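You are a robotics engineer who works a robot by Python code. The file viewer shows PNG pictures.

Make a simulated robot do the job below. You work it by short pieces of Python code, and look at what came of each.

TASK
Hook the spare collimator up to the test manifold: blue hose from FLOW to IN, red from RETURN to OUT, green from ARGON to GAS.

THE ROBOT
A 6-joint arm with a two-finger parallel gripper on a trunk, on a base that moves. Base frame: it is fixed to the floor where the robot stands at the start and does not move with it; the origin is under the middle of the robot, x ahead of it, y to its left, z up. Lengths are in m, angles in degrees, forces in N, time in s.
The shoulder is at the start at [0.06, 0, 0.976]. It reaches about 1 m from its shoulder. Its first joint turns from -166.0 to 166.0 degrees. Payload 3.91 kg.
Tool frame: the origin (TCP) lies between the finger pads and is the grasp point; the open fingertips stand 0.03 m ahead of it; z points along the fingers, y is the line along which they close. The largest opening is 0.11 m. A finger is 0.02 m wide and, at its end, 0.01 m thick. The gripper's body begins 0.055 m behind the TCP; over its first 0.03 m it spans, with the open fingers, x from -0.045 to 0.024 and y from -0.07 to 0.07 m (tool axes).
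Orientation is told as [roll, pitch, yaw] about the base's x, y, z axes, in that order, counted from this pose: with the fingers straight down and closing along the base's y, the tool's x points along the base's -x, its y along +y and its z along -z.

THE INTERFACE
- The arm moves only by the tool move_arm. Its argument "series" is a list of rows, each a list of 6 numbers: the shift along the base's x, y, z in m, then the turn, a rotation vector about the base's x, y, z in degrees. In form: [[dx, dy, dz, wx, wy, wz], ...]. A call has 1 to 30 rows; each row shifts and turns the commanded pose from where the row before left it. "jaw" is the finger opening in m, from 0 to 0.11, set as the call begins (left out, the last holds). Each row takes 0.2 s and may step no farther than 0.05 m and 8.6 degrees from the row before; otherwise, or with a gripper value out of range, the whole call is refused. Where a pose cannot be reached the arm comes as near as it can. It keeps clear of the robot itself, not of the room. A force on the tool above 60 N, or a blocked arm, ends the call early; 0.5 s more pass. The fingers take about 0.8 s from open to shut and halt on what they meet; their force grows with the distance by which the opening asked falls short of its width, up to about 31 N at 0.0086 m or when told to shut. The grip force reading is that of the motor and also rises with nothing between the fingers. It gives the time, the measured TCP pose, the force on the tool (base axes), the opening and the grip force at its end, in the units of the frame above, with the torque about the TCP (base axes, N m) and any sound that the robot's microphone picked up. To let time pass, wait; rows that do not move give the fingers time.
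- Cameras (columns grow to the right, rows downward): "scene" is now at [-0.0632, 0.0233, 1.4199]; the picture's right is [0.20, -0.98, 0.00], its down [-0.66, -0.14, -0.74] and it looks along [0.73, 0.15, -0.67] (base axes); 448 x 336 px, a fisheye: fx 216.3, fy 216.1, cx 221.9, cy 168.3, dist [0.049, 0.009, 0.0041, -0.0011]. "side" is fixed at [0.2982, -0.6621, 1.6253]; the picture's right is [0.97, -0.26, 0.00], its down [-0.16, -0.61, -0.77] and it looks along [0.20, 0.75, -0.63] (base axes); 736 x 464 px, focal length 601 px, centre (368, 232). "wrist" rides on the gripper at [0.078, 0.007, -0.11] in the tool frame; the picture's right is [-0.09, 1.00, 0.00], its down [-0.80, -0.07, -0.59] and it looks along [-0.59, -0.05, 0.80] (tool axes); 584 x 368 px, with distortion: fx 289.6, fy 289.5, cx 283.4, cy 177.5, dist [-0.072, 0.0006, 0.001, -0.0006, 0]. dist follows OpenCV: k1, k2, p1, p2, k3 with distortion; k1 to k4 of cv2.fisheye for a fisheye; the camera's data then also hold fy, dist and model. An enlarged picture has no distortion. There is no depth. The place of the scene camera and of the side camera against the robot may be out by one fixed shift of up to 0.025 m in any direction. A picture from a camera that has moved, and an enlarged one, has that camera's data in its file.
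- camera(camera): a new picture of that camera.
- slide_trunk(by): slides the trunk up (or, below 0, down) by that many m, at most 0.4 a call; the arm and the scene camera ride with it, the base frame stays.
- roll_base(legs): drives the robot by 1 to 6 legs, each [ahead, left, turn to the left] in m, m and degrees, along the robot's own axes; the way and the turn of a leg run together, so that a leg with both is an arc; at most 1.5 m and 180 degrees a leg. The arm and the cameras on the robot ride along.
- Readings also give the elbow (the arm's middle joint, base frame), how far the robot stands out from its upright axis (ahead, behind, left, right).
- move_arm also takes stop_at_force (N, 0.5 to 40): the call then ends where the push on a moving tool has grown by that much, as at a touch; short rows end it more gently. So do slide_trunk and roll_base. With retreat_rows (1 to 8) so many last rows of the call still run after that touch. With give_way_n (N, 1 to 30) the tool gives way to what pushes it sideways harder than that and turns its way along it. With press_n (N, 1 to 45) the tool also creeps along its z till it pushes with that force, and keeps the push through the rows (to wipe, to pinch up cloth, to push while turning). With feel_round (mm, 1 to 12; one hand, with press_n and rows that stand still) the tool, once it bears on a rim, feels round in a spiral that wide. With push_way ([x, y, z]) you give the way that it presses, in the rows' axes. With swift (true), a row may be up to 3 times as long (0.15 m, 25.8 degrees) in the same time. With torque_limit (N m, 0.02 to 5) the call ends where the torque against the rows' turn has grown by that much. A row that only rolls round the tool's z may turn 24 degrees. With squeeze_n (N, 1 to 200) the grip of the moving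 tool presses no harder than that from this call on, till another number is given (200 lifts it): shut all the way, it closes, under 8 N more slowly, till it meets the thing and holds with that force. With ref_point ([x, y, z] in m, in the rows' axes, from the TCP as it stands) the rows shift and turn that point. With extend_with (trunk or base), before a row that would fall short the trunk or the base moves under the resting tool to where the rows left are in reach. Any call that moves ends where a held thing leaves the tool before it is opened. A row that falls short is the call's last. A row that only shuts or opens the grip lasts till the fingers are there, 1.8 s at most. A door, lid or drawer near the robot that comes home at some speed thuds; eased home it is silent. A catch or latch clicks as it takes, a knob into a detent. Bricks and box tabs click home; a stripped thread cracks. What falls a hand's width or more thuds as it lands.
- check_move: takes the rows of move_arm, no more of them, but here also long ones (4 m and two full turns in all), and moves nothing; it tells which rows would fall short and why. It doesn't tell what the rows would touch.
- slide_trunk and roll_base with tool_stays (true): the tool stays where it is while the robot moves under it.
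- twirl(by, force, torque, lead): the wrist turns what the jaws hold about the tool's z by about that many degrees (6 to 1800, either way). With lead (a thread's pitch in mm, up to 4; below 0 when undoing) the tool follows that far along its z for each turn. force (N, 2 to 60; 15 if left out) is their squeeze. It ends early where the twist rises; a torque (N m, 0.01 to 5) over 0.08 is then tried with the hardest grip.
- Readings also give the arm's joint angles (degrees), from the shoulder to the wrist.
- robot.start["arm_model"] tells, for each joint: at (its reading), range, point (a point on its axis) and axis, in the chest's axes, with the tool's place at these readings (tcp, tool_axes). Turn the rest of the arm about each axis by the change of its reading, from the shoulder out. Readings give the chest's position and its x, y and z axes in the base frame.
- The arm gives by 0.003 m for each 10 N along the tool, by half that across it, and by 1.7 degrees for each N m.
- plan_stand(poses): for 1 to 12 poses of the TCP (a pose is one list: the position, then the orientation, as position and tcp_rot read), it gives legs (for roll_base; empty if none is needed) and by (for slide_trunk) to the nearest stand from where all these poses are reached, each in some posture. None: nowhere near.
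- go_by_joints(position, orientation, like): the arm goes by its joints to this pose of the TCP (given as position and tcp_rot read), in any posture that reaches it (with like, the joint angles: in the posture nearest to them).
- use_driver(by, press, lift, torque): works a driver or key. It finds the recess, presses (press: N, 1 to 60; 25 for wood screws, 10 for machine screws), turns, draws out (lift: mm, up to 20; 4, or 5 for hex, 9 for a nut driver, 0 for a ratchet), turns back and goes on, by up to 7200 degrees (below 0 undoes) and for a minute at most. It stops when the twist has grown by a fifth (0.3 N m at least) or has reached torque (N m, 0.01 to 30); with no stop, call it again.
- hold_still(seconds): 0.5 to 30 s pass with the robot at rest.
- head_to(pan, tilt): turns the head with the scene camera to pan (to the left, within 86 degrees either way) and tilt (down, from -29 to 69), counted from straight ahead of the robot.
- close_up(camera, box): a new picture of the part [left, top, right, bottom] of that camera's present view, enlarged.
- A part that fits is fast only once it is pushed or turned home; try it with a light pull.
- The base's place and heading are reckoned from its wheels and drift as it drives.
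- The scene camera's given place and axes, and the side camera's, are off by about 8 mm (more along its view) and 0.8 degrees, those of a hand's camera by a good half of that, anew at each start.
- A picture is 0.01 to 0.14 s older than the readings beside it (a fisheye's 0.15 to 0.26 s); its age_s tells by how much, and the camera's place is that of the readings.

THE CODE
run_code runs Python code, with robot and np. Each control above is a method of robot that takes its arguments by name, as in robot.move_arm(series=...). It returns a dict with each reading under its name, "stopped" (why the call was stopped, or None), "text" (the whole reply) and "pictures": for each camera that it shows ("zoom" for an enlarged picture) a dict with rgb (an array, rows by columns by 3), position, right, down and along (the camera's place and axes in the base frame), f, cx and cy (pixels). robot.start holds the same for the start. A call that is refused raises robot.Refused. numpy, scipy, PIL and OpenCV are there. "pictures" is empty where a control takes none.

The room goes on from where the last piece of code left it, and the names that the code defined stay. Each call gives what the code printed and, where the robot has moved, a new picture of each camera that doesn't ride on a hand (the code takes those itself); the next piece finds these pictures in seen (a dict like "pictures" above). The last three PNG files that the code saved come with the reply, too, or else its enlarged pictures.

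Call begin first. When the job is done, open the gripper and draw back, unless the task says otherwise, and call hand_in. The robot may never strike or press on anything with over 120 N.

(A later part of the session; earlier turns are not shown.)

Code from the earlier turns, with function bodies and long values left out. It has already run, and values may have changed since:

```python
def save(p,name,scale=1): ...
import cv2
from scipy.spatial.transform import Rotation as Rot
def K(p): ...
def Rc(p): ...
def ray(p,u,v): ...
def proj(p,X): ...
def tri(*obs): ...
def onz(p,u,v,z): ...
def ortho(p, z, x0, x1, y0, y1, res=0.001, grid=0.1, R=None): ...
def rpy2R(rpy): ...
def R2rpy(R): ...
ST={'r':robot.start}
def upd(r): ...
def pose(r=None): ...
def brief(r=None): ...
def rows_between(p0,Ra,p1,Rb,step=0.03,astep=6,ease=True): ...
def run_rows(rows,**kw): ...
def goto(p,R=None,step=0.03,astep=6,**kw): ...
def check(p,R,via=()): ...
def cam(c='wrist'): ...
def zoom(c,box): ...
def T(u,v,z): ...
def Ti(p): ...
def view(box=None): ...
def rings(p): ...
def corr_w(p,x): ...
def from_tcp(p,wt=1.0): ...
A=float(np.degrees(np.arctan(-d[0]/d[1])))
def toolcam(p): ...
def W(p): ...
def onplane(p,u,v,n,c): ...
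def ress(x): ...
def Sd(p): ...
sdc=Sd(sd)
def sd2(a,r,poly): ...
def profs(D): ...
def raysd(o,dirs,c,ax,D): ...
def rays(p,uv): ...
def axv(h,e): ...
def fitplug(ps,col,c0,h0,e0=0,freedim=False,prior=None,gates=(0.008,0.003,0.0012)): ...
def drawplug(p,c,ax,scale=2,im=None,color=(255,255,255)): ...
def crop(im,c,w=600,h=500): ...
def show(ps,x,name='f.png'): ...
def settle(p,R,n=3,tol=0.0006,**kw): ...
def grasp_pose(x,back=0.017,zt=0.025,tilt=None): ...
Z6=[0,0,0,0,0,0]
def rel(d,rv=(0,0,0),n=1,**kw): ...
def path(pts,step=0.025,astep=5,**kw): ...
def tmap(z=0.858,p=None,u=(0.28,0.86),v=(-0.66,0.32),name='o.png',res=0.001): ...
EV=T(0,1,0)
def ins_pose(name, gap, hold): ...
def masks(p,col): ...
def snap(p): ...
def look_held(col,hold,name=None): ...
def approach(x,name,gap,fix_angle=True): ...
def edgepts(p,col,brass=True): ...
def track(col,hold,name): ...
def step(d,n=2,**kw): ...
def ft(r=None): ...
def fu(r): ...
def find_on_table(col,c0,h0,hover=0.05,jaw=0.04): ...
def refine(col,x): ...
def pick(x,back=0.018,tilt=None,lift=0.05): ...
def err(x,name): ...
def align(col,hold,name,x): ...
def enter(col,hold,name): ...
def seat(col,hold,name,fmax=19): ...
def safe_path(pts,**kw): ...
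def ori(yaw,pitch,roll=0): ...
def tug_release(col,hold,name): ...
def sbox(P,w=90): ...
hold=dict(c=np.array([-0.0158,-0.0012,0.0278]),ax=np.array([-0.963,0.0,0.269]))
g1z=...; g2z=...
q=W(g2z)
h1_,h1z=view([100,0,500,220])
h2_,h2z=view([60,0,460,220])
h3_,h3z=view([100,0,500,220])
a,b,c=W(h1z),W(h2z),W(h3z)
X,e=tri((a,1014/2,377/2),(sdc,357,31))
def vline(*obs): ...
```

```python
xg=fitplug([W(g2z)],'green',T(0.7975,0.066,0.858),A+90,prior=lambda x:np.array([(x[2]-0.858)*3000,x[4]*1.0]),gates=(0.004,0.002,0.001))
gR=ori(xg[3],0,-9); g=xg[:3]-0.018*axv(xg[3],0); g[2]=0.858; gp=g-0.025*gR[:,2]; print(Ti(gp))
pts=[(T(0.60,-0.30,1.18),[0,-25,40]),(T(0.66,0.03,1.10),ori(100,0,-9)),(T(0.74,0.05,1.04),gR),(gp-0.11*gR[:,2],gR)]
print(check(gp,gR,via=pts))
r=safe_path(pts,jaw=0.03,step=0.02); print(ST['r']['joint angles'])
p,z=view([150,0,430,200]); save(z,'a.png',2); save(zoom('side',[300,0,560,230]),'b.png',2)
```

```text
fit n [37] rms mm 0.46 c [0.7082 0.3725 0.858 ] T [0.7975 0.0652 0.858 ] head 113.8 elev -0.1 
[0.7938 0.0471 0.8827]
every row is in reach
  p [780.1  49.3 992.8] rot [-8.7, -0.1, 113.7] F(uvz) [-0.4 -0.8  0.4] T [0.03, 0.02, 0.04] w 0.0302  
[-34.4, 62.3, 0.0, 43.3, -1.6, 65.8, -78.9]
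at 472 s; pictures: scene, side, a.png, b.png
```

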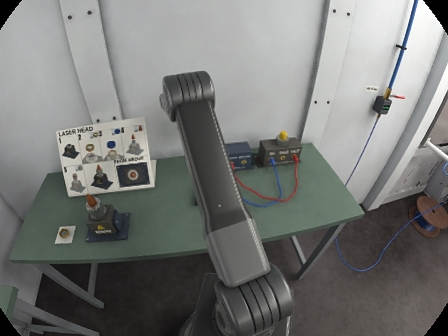

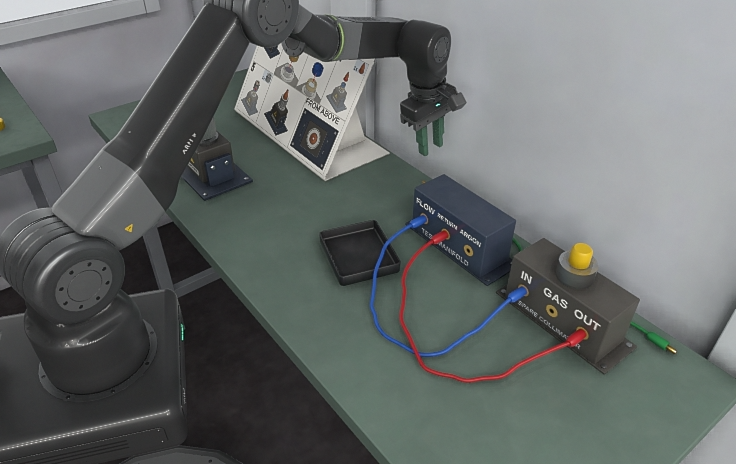

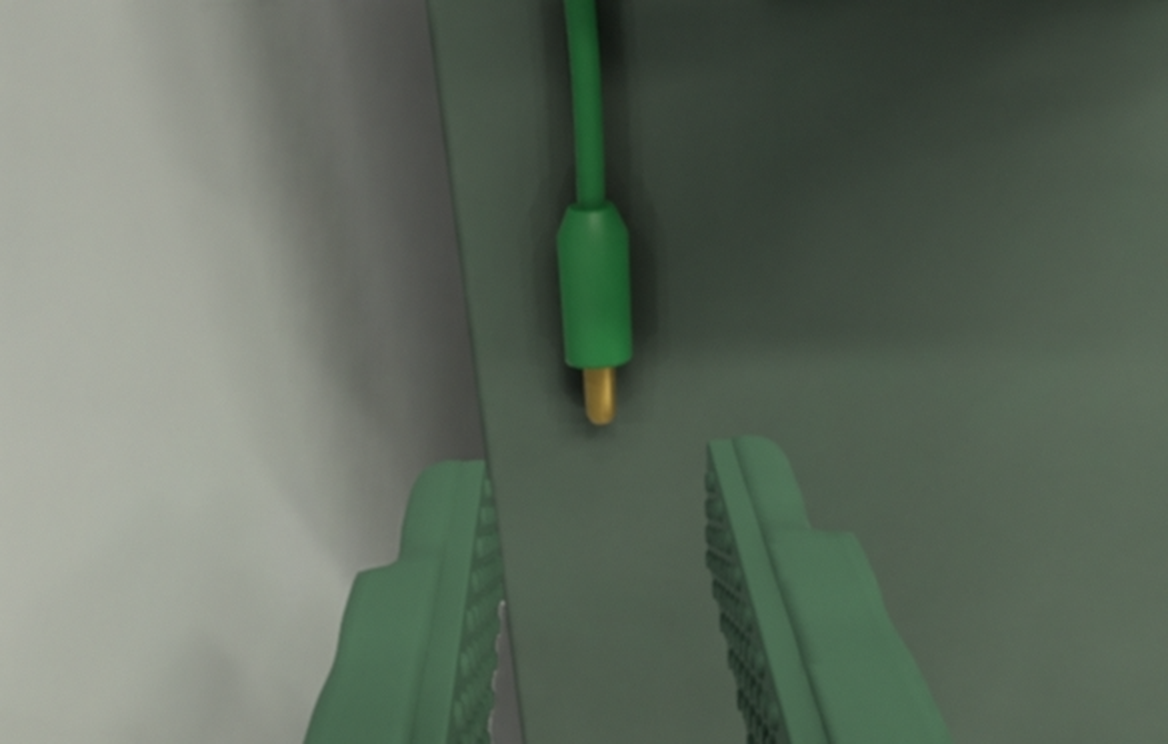

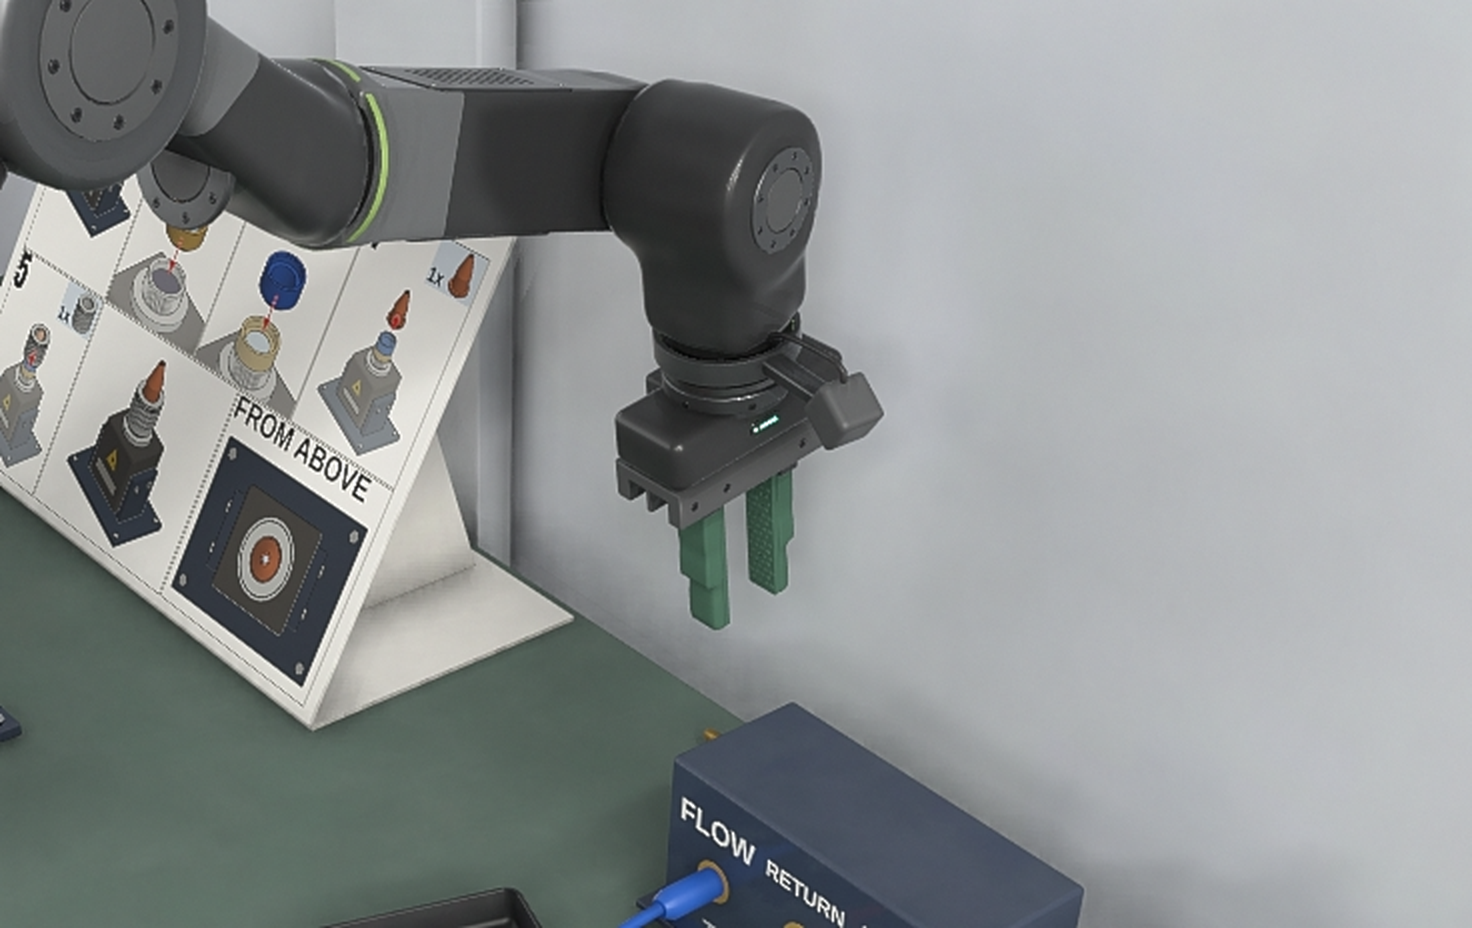

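```python
zp=lambda x:np.array([(x[2]-0.858)*3000,x[4]*1.0])
xg=fitplug([W(z)],'green',xg[:3],xg[3],prior=zp,gates=(0.004,0.002,0.001))
gR=ori(xg[3],0,-9); g=xg[:3]-0.018*axv(xg[3],0); g[2]=0.858; gp=g-0.025*gR[:,2]
goto(gp-0.025*gR[:,2],gR,step=0.005,stop_at_force=5); ft()
p,z=view([190,50,390,210]); xg=fitplug([W(z)],'green',xg[:3],xg[3],prior=zp,gates=(0.004,0.002,0.001)); show([W(z)],xg)
tp,tR=pose(); print('plug in tool',tR.T@(xg[:3]-tp))
save(zoom('side',[370,80,530,220]),'b.png',2)
```

```text
fit n [98] rms mm 0.59 c [0.7095 0.374  0.8579] T [0.7993 0.0661 0.8579] head 111.6 elev -0.0 
  p [792.2  46.9 906.7] rot [-8.8, 0.1, 111.8] F(uvz) [-0.1  0.6 -0.2] T [0.0, 0.01, 0.0] w 0.0302  
fit n [203] rms mm 1.58 c [0.7087 0.3777 0.8508] T [0.8    0.0698 0.8508] head 113.5 elev 5.7 
plug in tool [-0.0231  0.0014  0.0568]
at 477 s; pictures: scene, side, f.png, b.png
```

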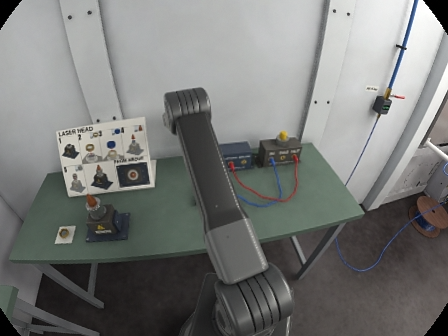

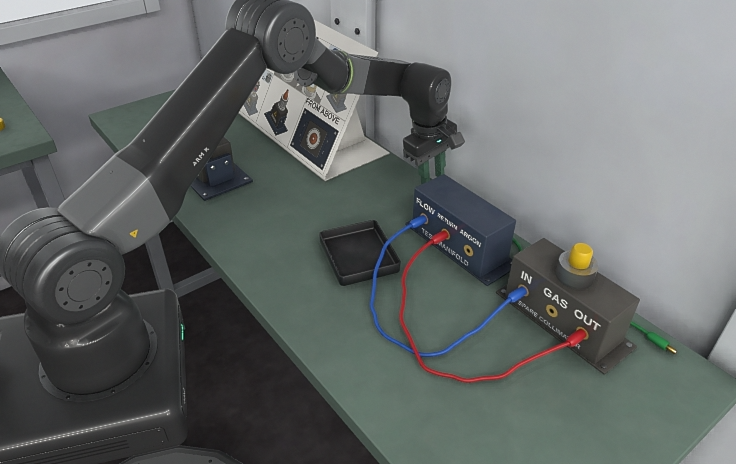

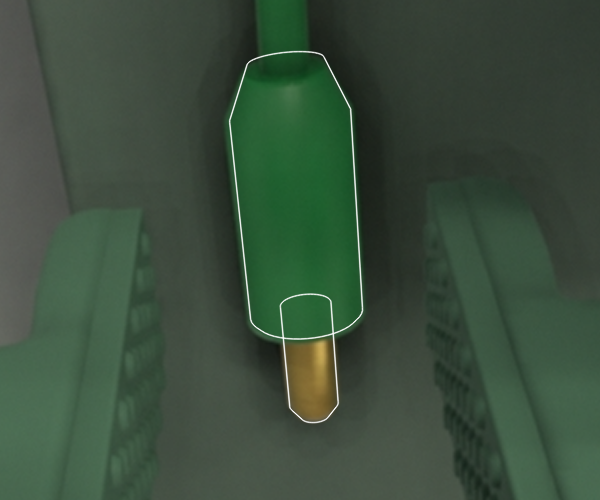

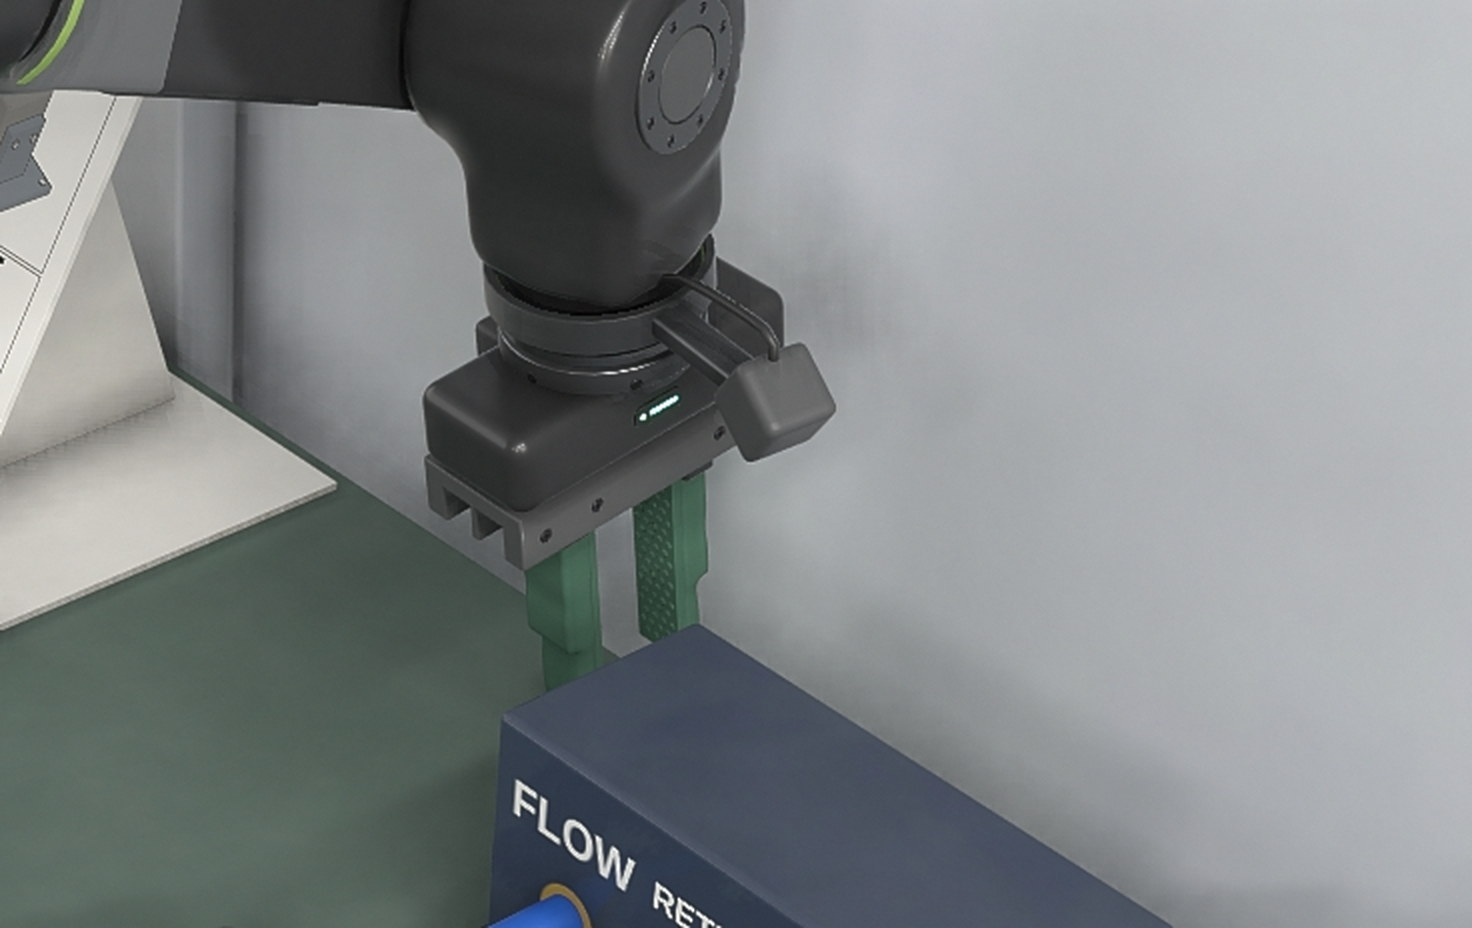

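```python
def masks(p,col):
    im=cv2.GaussianBlur(p['rgb'].astype('f4'),(0,0),0.7); R,G,B=im[...,0],im[...,1],im[...,2]
    if col=='blue': m=((B-G)/(B+G+10)>0.15)&(B>40)&((B-R)/(B+R+10)>0.33)
    elif col=='red': m=((R-G)/(R+G+10)>0.2)&(R>40)&(G-B<20)
    else: m=((G-R)/(G+R+10)>0.29)&(G>30)&((G-B)/(G+B+10)>0.2)
    br=((R-B)/(R+B+10)>0.10)&(G>0.5*R)&(R>=G*1.0)&(R>35)
    return m,br
zp=lambda x:np.array([(x[2]-0.858)*30000,x[4]*10.0])
xg=fitplug([W(z)],'green',T(0.7985,0.066,0.858),112.5,prior=zp,gates=(0.003,0.0015,0.001)); show([W(z)],xg)
gR=ori(xg[3],0,-9); g=xg[:3]-0.018*axv(xg[3],0); g[2]=0.858; gp=g-0.025*gR[:,2]; print(Ti(gp))
goto(gp-0.007*gR[:,2],gR,step=0.004,stop_at_force=5); ft()
r=upd(robot.move_arm(series=[list(map(float,np.r_[0.001*gR[:,2],0,0,0]))]*13,stop_at_force=3)); ft()
p,z=view([190,70,390,230]); save(z,'a.png')
```

```text
fit n [203] rms mm 0.34 c [0.7092 0.3737 0.858 ] T [0.7989 0.0659 0.858 ] head 112.5 elev -0.0 
[0.7948 0.0479 0.8827]
  p [792.9  48.7 889.3] rot [-9.3, -0.3, 112.3] F(uvz) [-0.1  0.1 -1. ] T [-0.02, -0.01, 0.03] w 0.0302  
  p [793.7  48.7 883.6] rot [-9.3, -0.3, 112.3] F(uvz) [1.1 0.6 1.6] T [-0.01, 0.02, 0.04] w 0.0302 stopped in row 9: the force on the tool changed by as much as was asked; the commanded pose now lies on the row's line, as far along as the tool got
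at 481 s; pictures: scene, side, f.png, a.png
```

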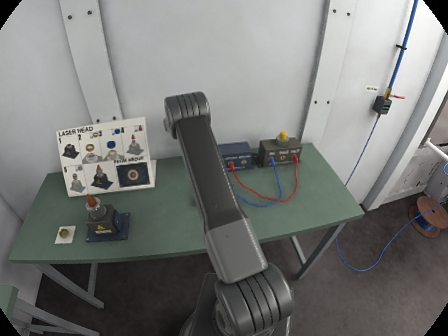

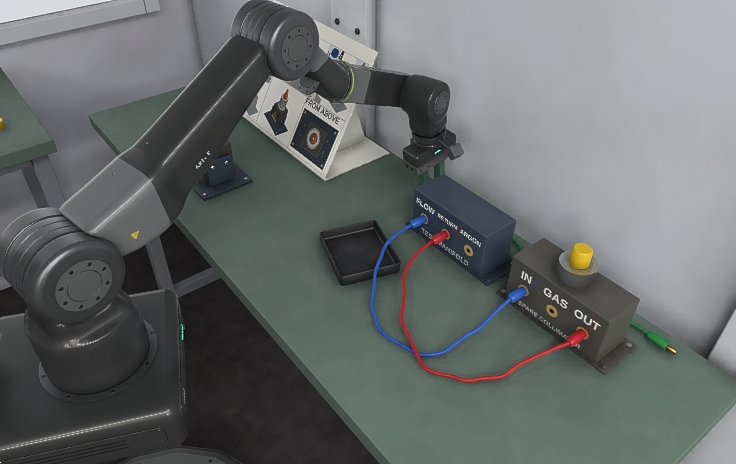

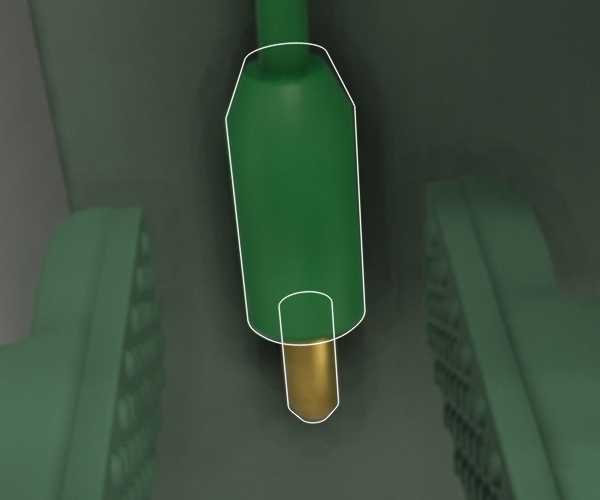

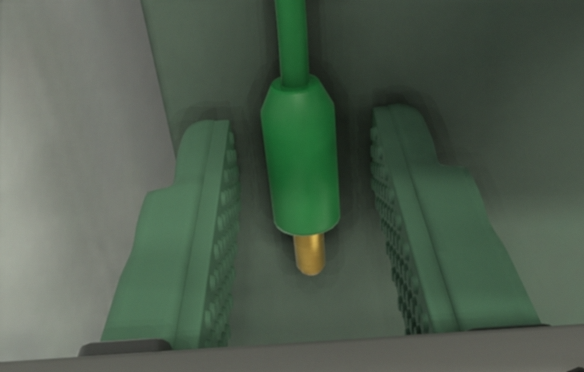

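```python
r=upd(robot.move_arm(series=[Z6]*6,jaw=0.0)); ft()
rel(T(-0.003,0.005,0.03),n=6,stop_at_force=6); ft()
p,z=view([190,70,390,230]); tcm=toolcam(z)
def inhand(z,col,c0,e0):
    # plug fitted in the tool frame (turned so that the fit's heading/elevation are well defined)
    q=toolcam(z); F=np.diag([-1.,1,-1]); q=dict(q); q['position']=F@q['position']
    for k in ('right','down','along'): q[k]=F@q[k]
    c0=F@np.array(c0)
    x=fitplug([q],col,c0,0,e0,prior=lambda x:np.array([(x[2]-c0[2])*1500,x[3]*0.5,(x[4]-e0)*0.5]),gates=(0.003,0.0015,0.001)); show([q],x)
    return dict(c=F@x[:3],ax=F@axv(*x[3:5]))
hg=inhand(z,'green',[-0.018,-0.001,0.025],0); print(hg)
```

```text
p [793.4  48.3 884. ] rot [-9.2, -0.1, 112.4] F(uvz) [-0.1  0.3  0.3] T [-0.02, -0.04, 0.01] w 0.0144  
  p [791.   54.2 914.3] rot [-9.3, -0.1, 112.3] F(uvz) [ 0.3 -1.  -0.1] T [0.03, -0.02, 0.01] w 0.0144  
fit n [218] rms mm 0.53 c [ 0.0208 -0.0011 -0.0295] T [ 0.0187 -0.0091 -0.0295] head -0.2 elev 1.8 
{'c': array([-0.0208, -0.0011,  0.0295]), 'ax': array([-0.9995, -0.0031, -0.0307])}
at 485 s; pictures: scene, side, f.png
```

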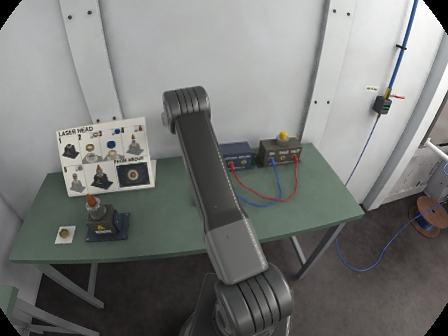

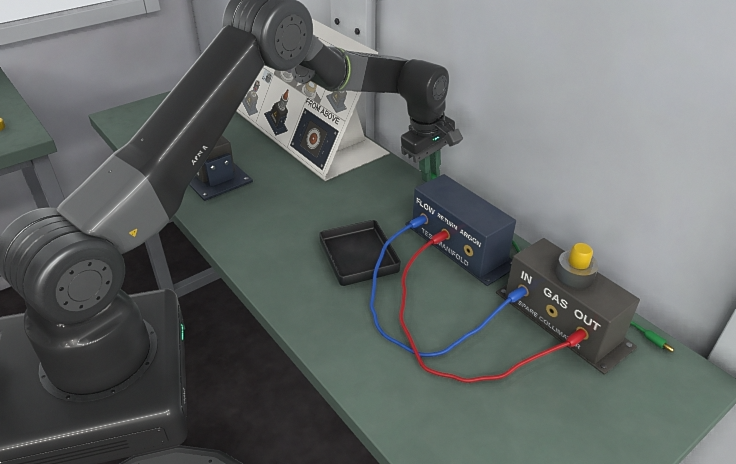

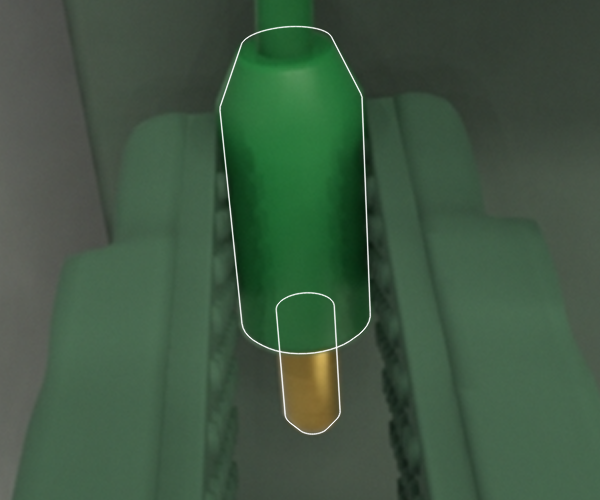

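```python
def ori2(spin,roll): return Rot.from_rotvec(EV*roll,degrees=True).as_matrix()@rpy2R([0,0,A+90+spin])
w_=[(T(0.79,0.10,1.03),ori2(0,-20)),(T(0.785,0.125,1.20),ori2(-25,-40)),(T(0.785,0.145,1.33),ori2(-50,-58)),(T(0.785,0.14,1.46),ori2(-75,-72))]
print(check(*w_[-1],via=w_[:-1]))
r=safe_path(w_[:2],step=0.006,astep=2,stop_at_force=4); print(ST['r']['joint angles'])
save(zoom('side',[390,60,700,380]),'a.png',2)
```

```text
every row is in reach
  p [ 782.9  125.6 1200.1] rot [-36.8, -15.3, 93.9] F(uvz) [ 0.3 -0.1  0. ] T [-0.01, -0.02, -0.03] w 0.0144  
[-42.8, 43.3, 0.0, 55.1, -17.6, 45.0, -37.6]
at 498 s; pictures: scene, side, a.png
```

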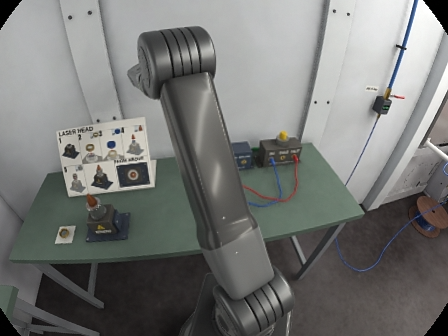

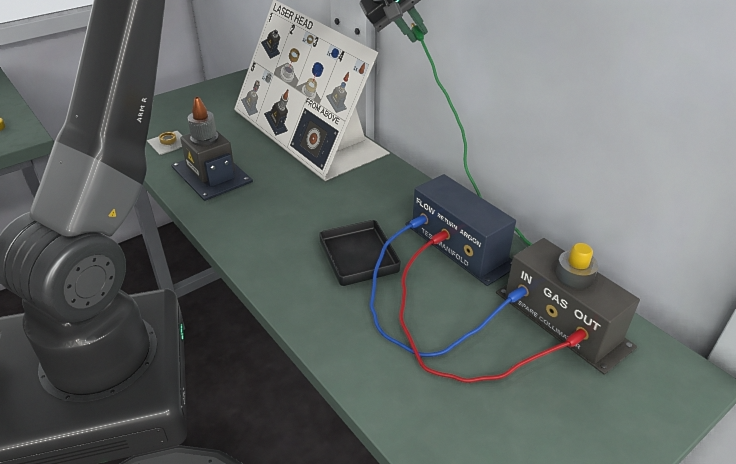

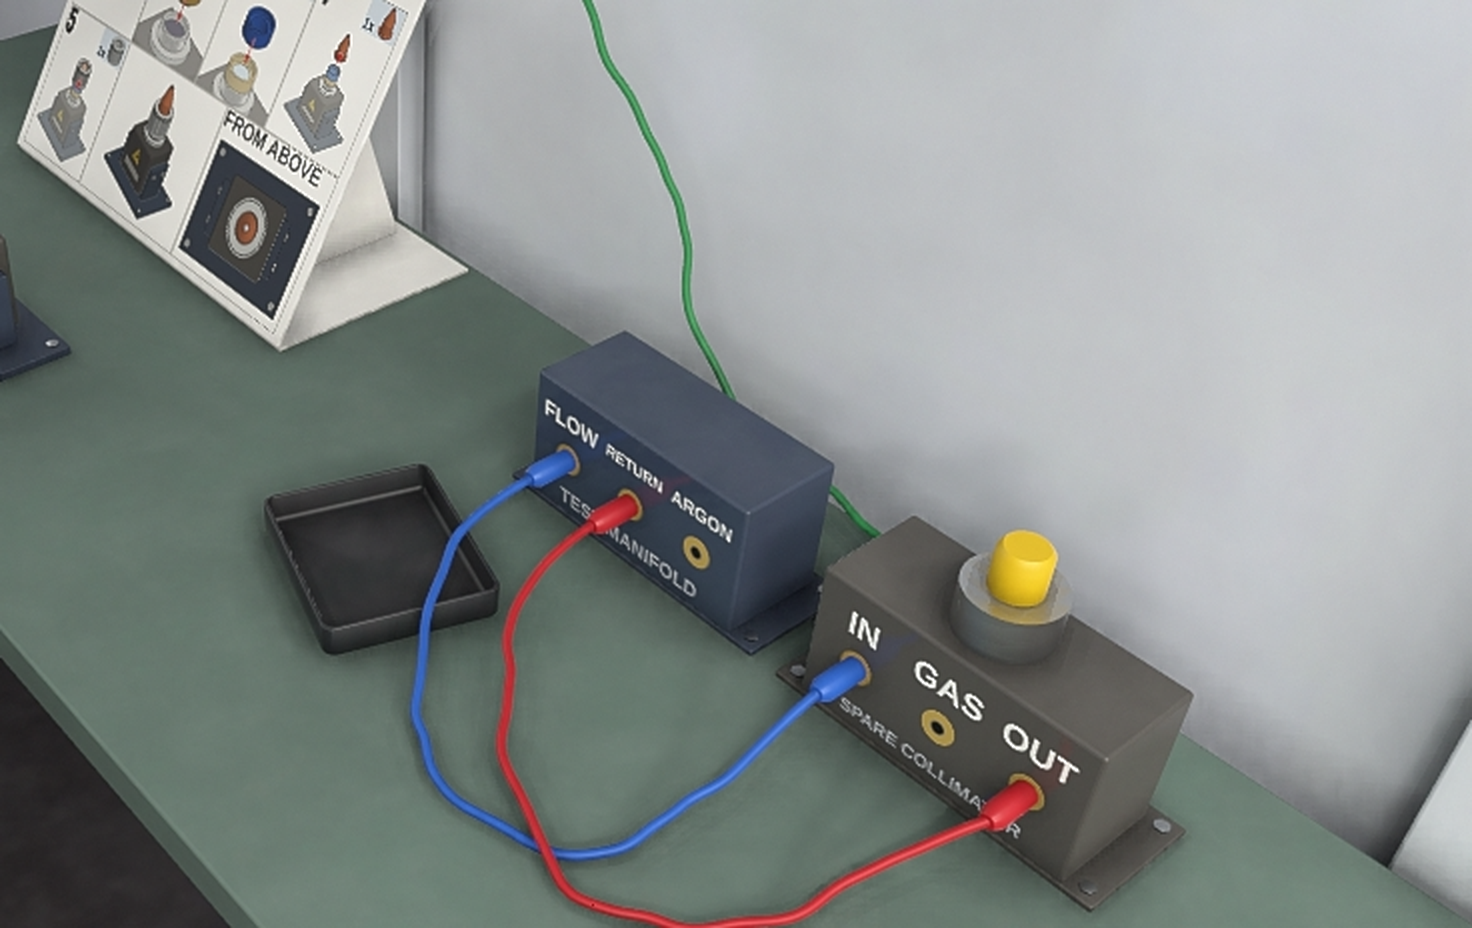

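```python
r=safe_path(w_[2:3],step=0.006,astep=2,stop_at_force=4); save(zoom('side',[390,60,600,290]),'a.png',1.5)
if r is not None and not r['stopped']:
    r=safe_path([(T(0.785,0.142,1.41),ori2(-65,-67))],step=0.005,astep=2,stop_at_force=4); save(zoom('side',[350,60,560,290]),'b.png',1.5)
print(ST['r']['joint angles'])
```

```text
p [ 784.9  144.  1330.7] rot [-46.0, -40.5, 80.6] F(uvz) [ 0.  -0.4 -1.3] T [0.04, 0.0, -0.02] w 0.0144  
  p [ 785.5  137.9 1409.7] rot [-44.8, -56.5, 72.8] F(uvz) [-0.4 -0.2 -0.1] T [0.03, 0.03, 0.0] w 0.0144  
[-45.0, 34.4, 0.0, 51.9, -38.0, 34.3, 17.1]
at 509 s; pictures: scene, side, a.png, b.png
```

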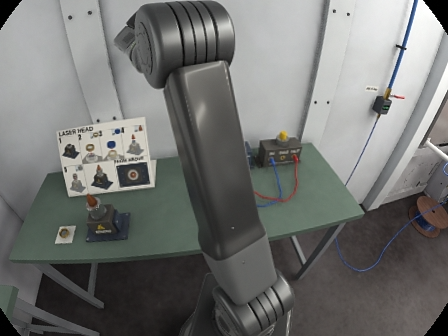

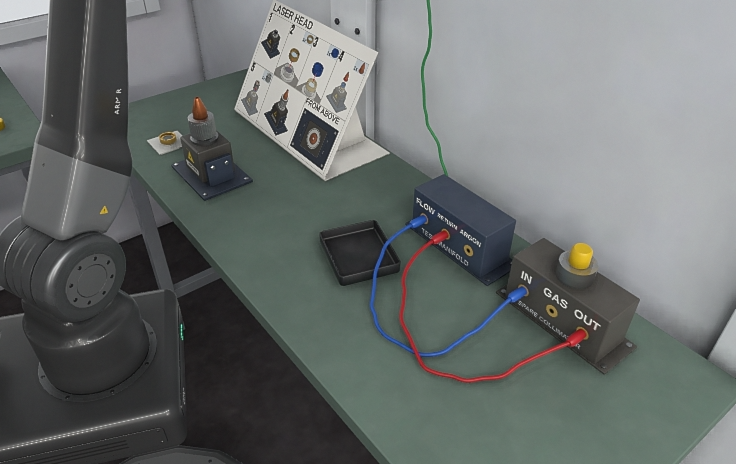

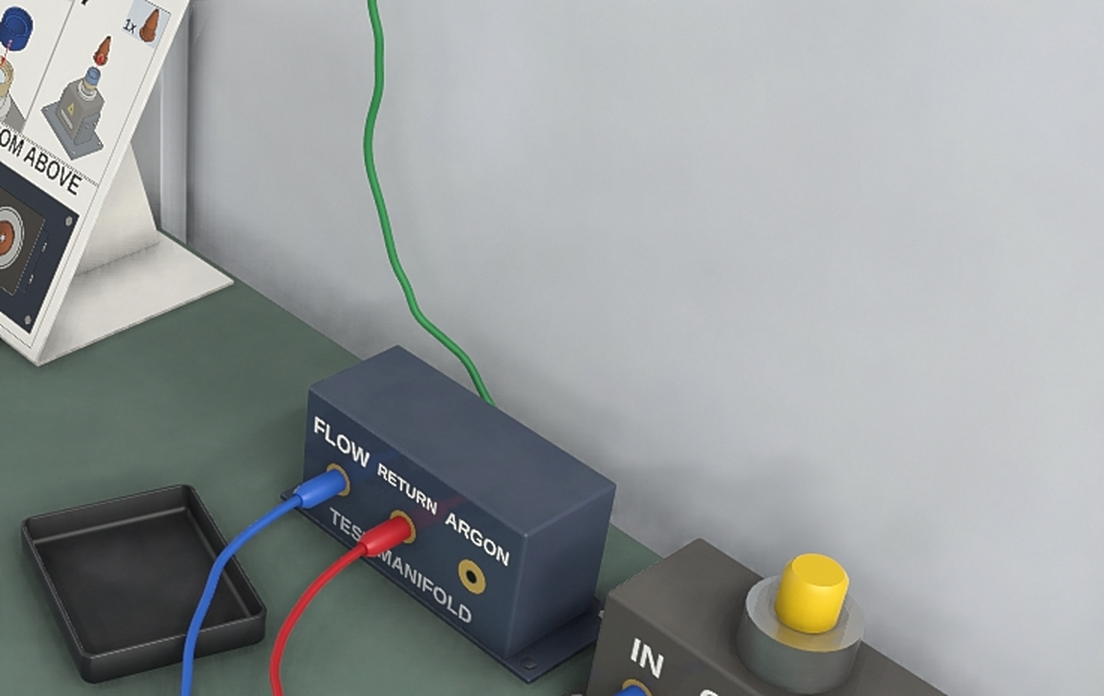

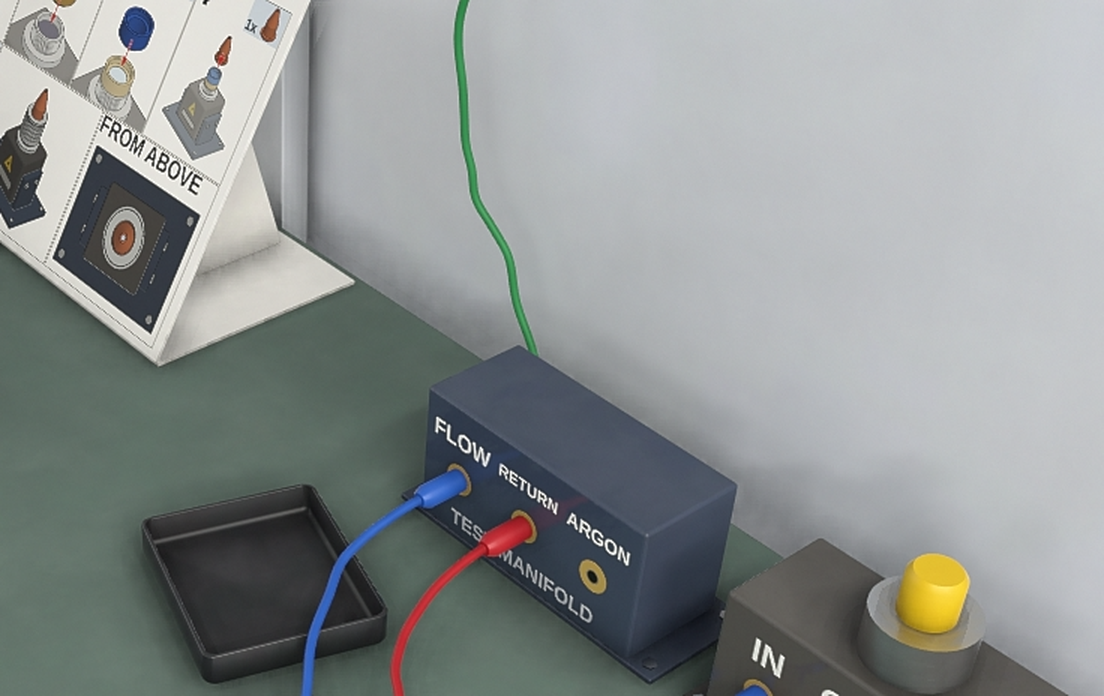

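```python
r=safe_path([(T(0.785,0.135,1.435),ori2(-72,-70))],step=0.003,astep=2,stop_at_force=4); upd(robot.hold_still(seconds=1)); a=zoom('side',[350,60,560,290])['rgb']
if r is not None and not r['stopped']:
    r=safe_path([(T(0.78,0.125,1.475),ori2(-80,-73))],step=0.003,astep=2,stop_at_force=4); upd(robot.hold_still(seconds=2)); ft()
save(np.hstack([a,zoom('side',[350,60,560,290])['rgb']]),'a.png')
print(ST['r']['joint angles'])
```

```text
p [ 785.7  139.  1435.5] rot [-40.4, -63.6, 66.6] F(uvz) [ 0.2  0.5 -0.5] T [0.01, 0.03, 0.04] w 0.0144  
  p [ 780.5  124.5 1476. ] rot [-30.2, -70.3, 55.0] F(uvz) [-0.3  0.2 -0.6] T [-0.01, 0.02, -0.01] w 0.0144  
  p [ 780.6  124.7 1475.9] rot [-30.2, -70.3, 55.0] F(uvz) [ 0.1  0.  -0.6] T [0.01, 0.0, 0.01] w 0.0144  
[-44.0, 32.2, 0.0, 48.1, -37.7, 33.6, 28.9]
at 519 s; pictures: scene, side, a.png
```

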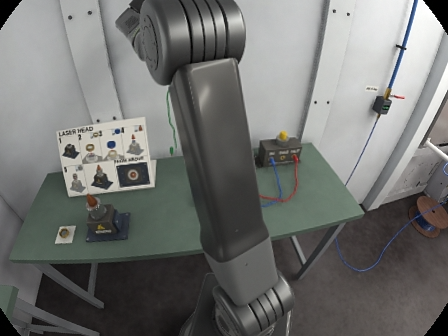

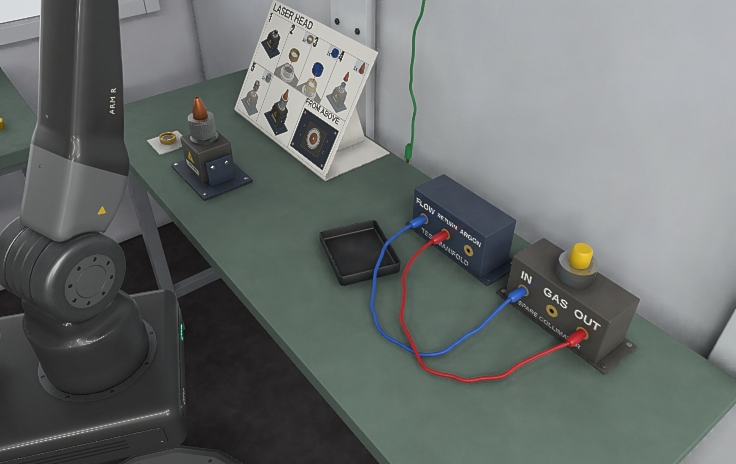

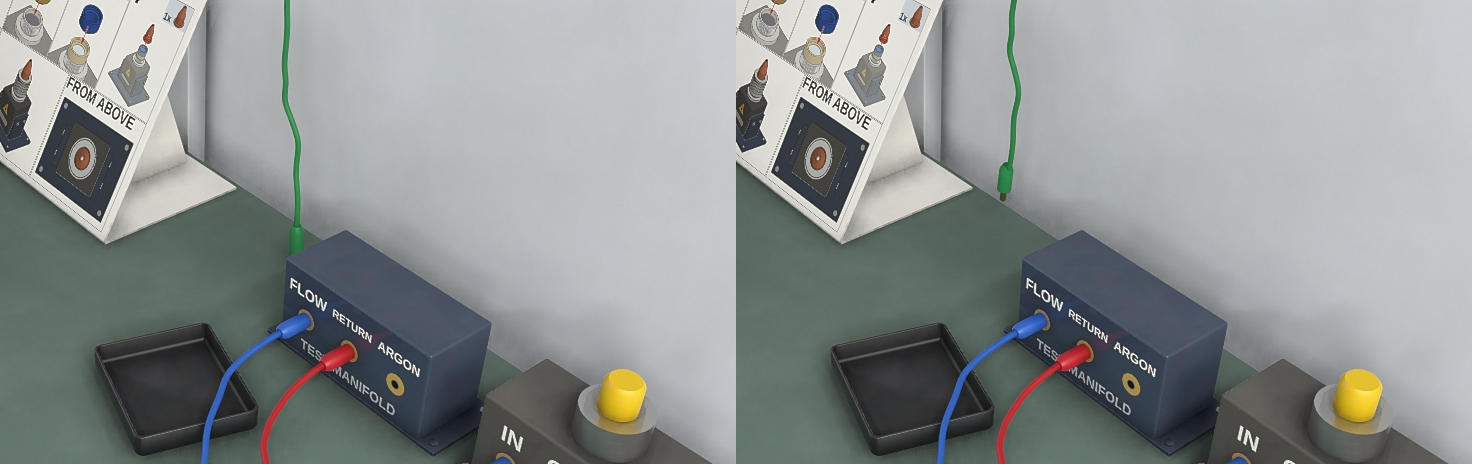

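```python
r=safe_path([(T(0.72,0.125,1.475),[0,-72,23]),(T(0.625,0.145,1.47),[0,-70,23])],step=0.005,astep=2)
upd(robot.hold_still(seconds=4)); ft(); print(ST['r']['joint angles'])
bx=[260,130,400,240]
ims=[zoom('side',bx)['rgb']]
if r is not None:
    for u,zz in ((0.62,1.452),(0.61,1.444),(0.595,1.437)):
        goto(T(u,0.145,zz),[0,-70,23],step=0.003); upd(robot.hold_still(seconds=1)); ft()
        ims.append(zoom('side',bx)['rgb'])
    save(np.vstack([np.hstack(ims[:2]),np.hstack(ims[2:])]),'a.png')
```

```text
p [ 622.5  145.4 1471.1] rot [1.0, -70.0, 21.9] F(uvz) [-0.4 -0.3 -0.5] T [-0.01, 0.03, -0.04] w 0.0144  
  p [ 622.4  145.5 1471. ] rot [1.1, -70.1, 21.7] F(uvz) [-0.1  0.2 -0.6] T [0.01, -0.01, 0.0] w 0.0144  
[-53.0, 13.2, 0.0, 74.7, -51.7, 36.8, 57.0]
  p [ 620.4  144.3 1450.8] rot [-0.5, -69.8, 23.7] F(uvz) [ 0.1  0.1 -0.5] T [0.02, -0.03, 0.0] w 0.0144  
  p [ 610.9  145.9 1442.6] rot [-0.9, -70.3, 23.6] F(uvz) [ 0.3 -0.  -0.5] T [0.03, -0.02, -0.01] w 0.0144  
  p [ 593.   144.8 1438.7] rot [0.6, -69.9, 22.7] F(uvz) [ 0.2  0.2 -0.2] T [0.01, -0.02, 0.01] w 0.0144
at 543 s; pictures: scene, side, a.png
```

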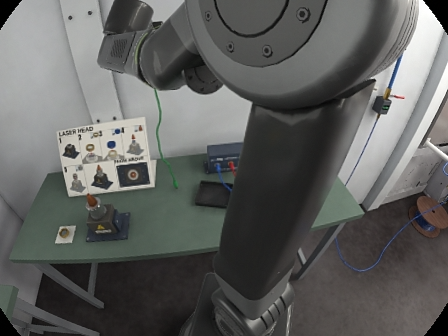

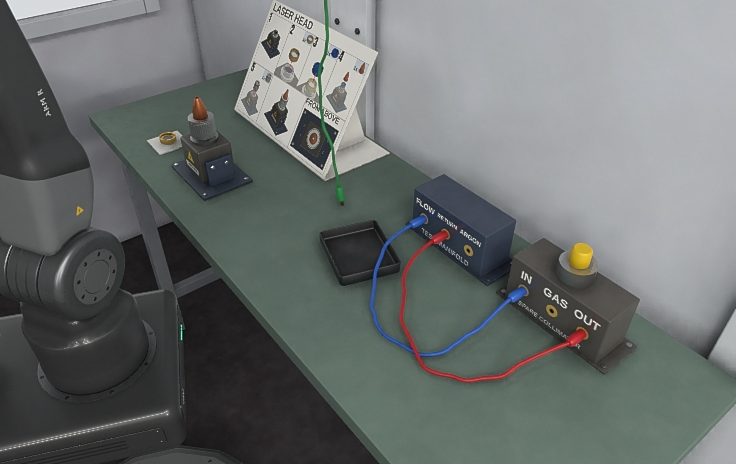

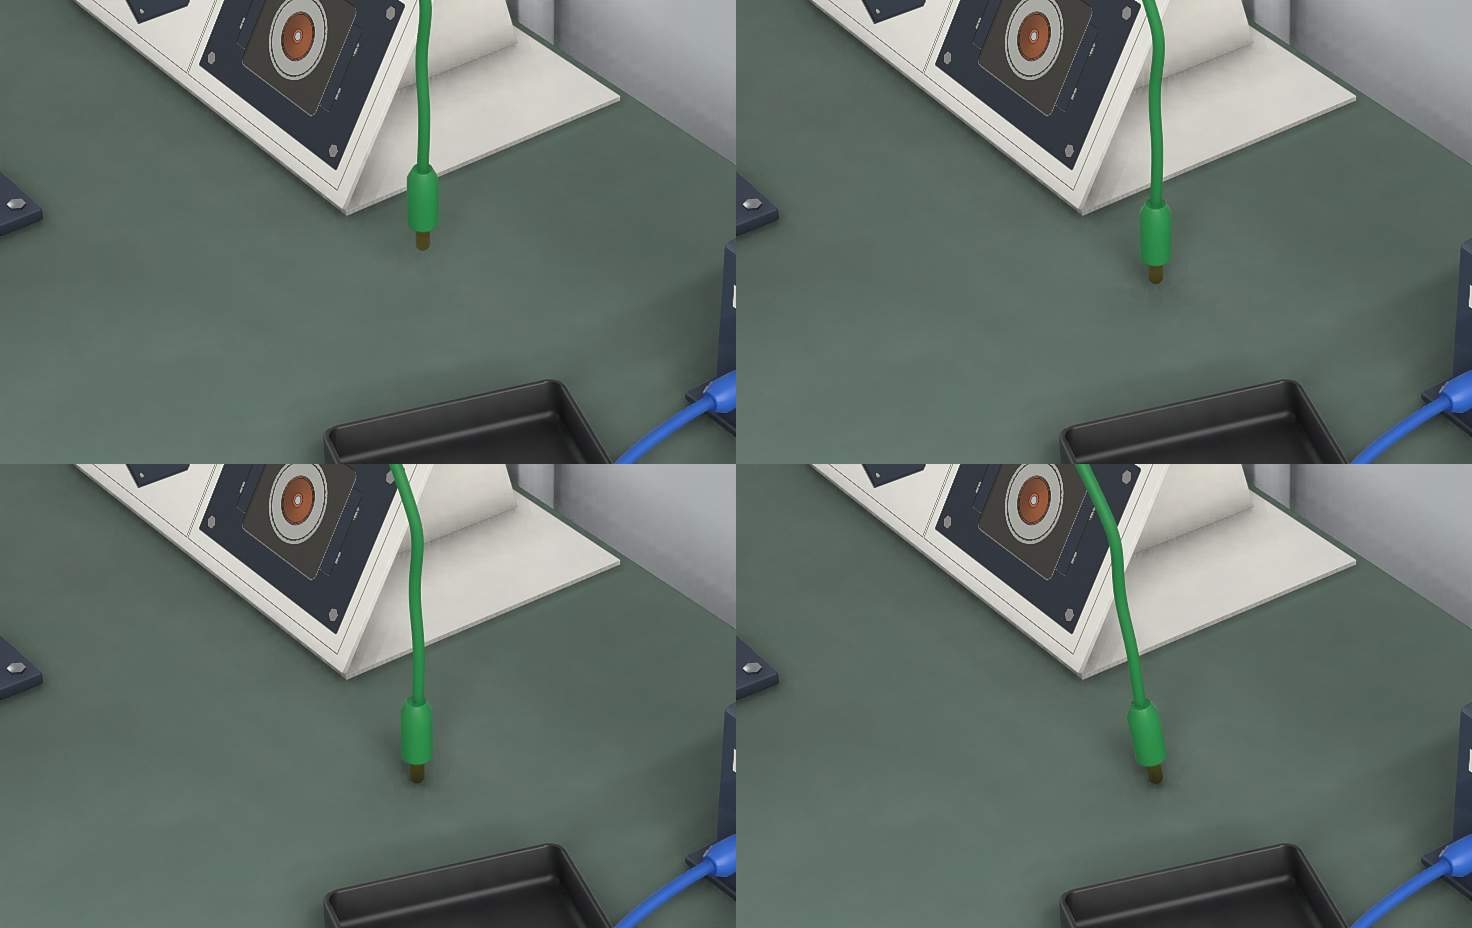

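```python
ims=[]
for u,v,zz,pt in ((0.575,0.138,1.432,-68),(0.555,0.13,1.422,-65),(0.535,0.122,1.407,-60),(0.515,0.112,1.39,-54)):
    r=safe_path([(T(u,v,zz),[0,pt,23])],step=0.005,astep=2); upd(robot.hold_still(seconds=0.5))
    ims.append(zoom('side',[250,150,390,260])['rgb'])
    if r is None: break
while len(ims)<4: ims.append(ims[-1]*0)
save(np.vstack([np.hstack(ims[:2]),np.hstack(ims[2:])]),'a.png'); tmap(v=(-0.56,0.42))
```

```text
p [ 575.9  139.  1432. ] rot [-0.1, -67.9, 22.8] F(uvz) [ 0.4 -0.2 -0.9] T [0.0, 0.01, 0.0] w 0.0144  
  p [ 554.9  128.7 1421.5] rot [-0.3, -64.9, 23.4] F(uvz) [-0.7  0.3 -0.6] T [0.0, 0.0, 0.02] w 0.0144  
  p [ 535.   121.8 1407.1] rot [0.3, -60.2, 23.0] F(uvz) [-1.3  0.1 -0.6] T [0.04, 0.01, -0.03] w 0.0144  
  p [ 514.2  111.6 1389.5] rot [0.4, -54.1, 22.7] F(uvz) [-0.2 -0.3 -0.1] T [0.02, -0.01, -0.01] w 0.0144
at 554 s; pictures: scene, side, a.png, o.png
```

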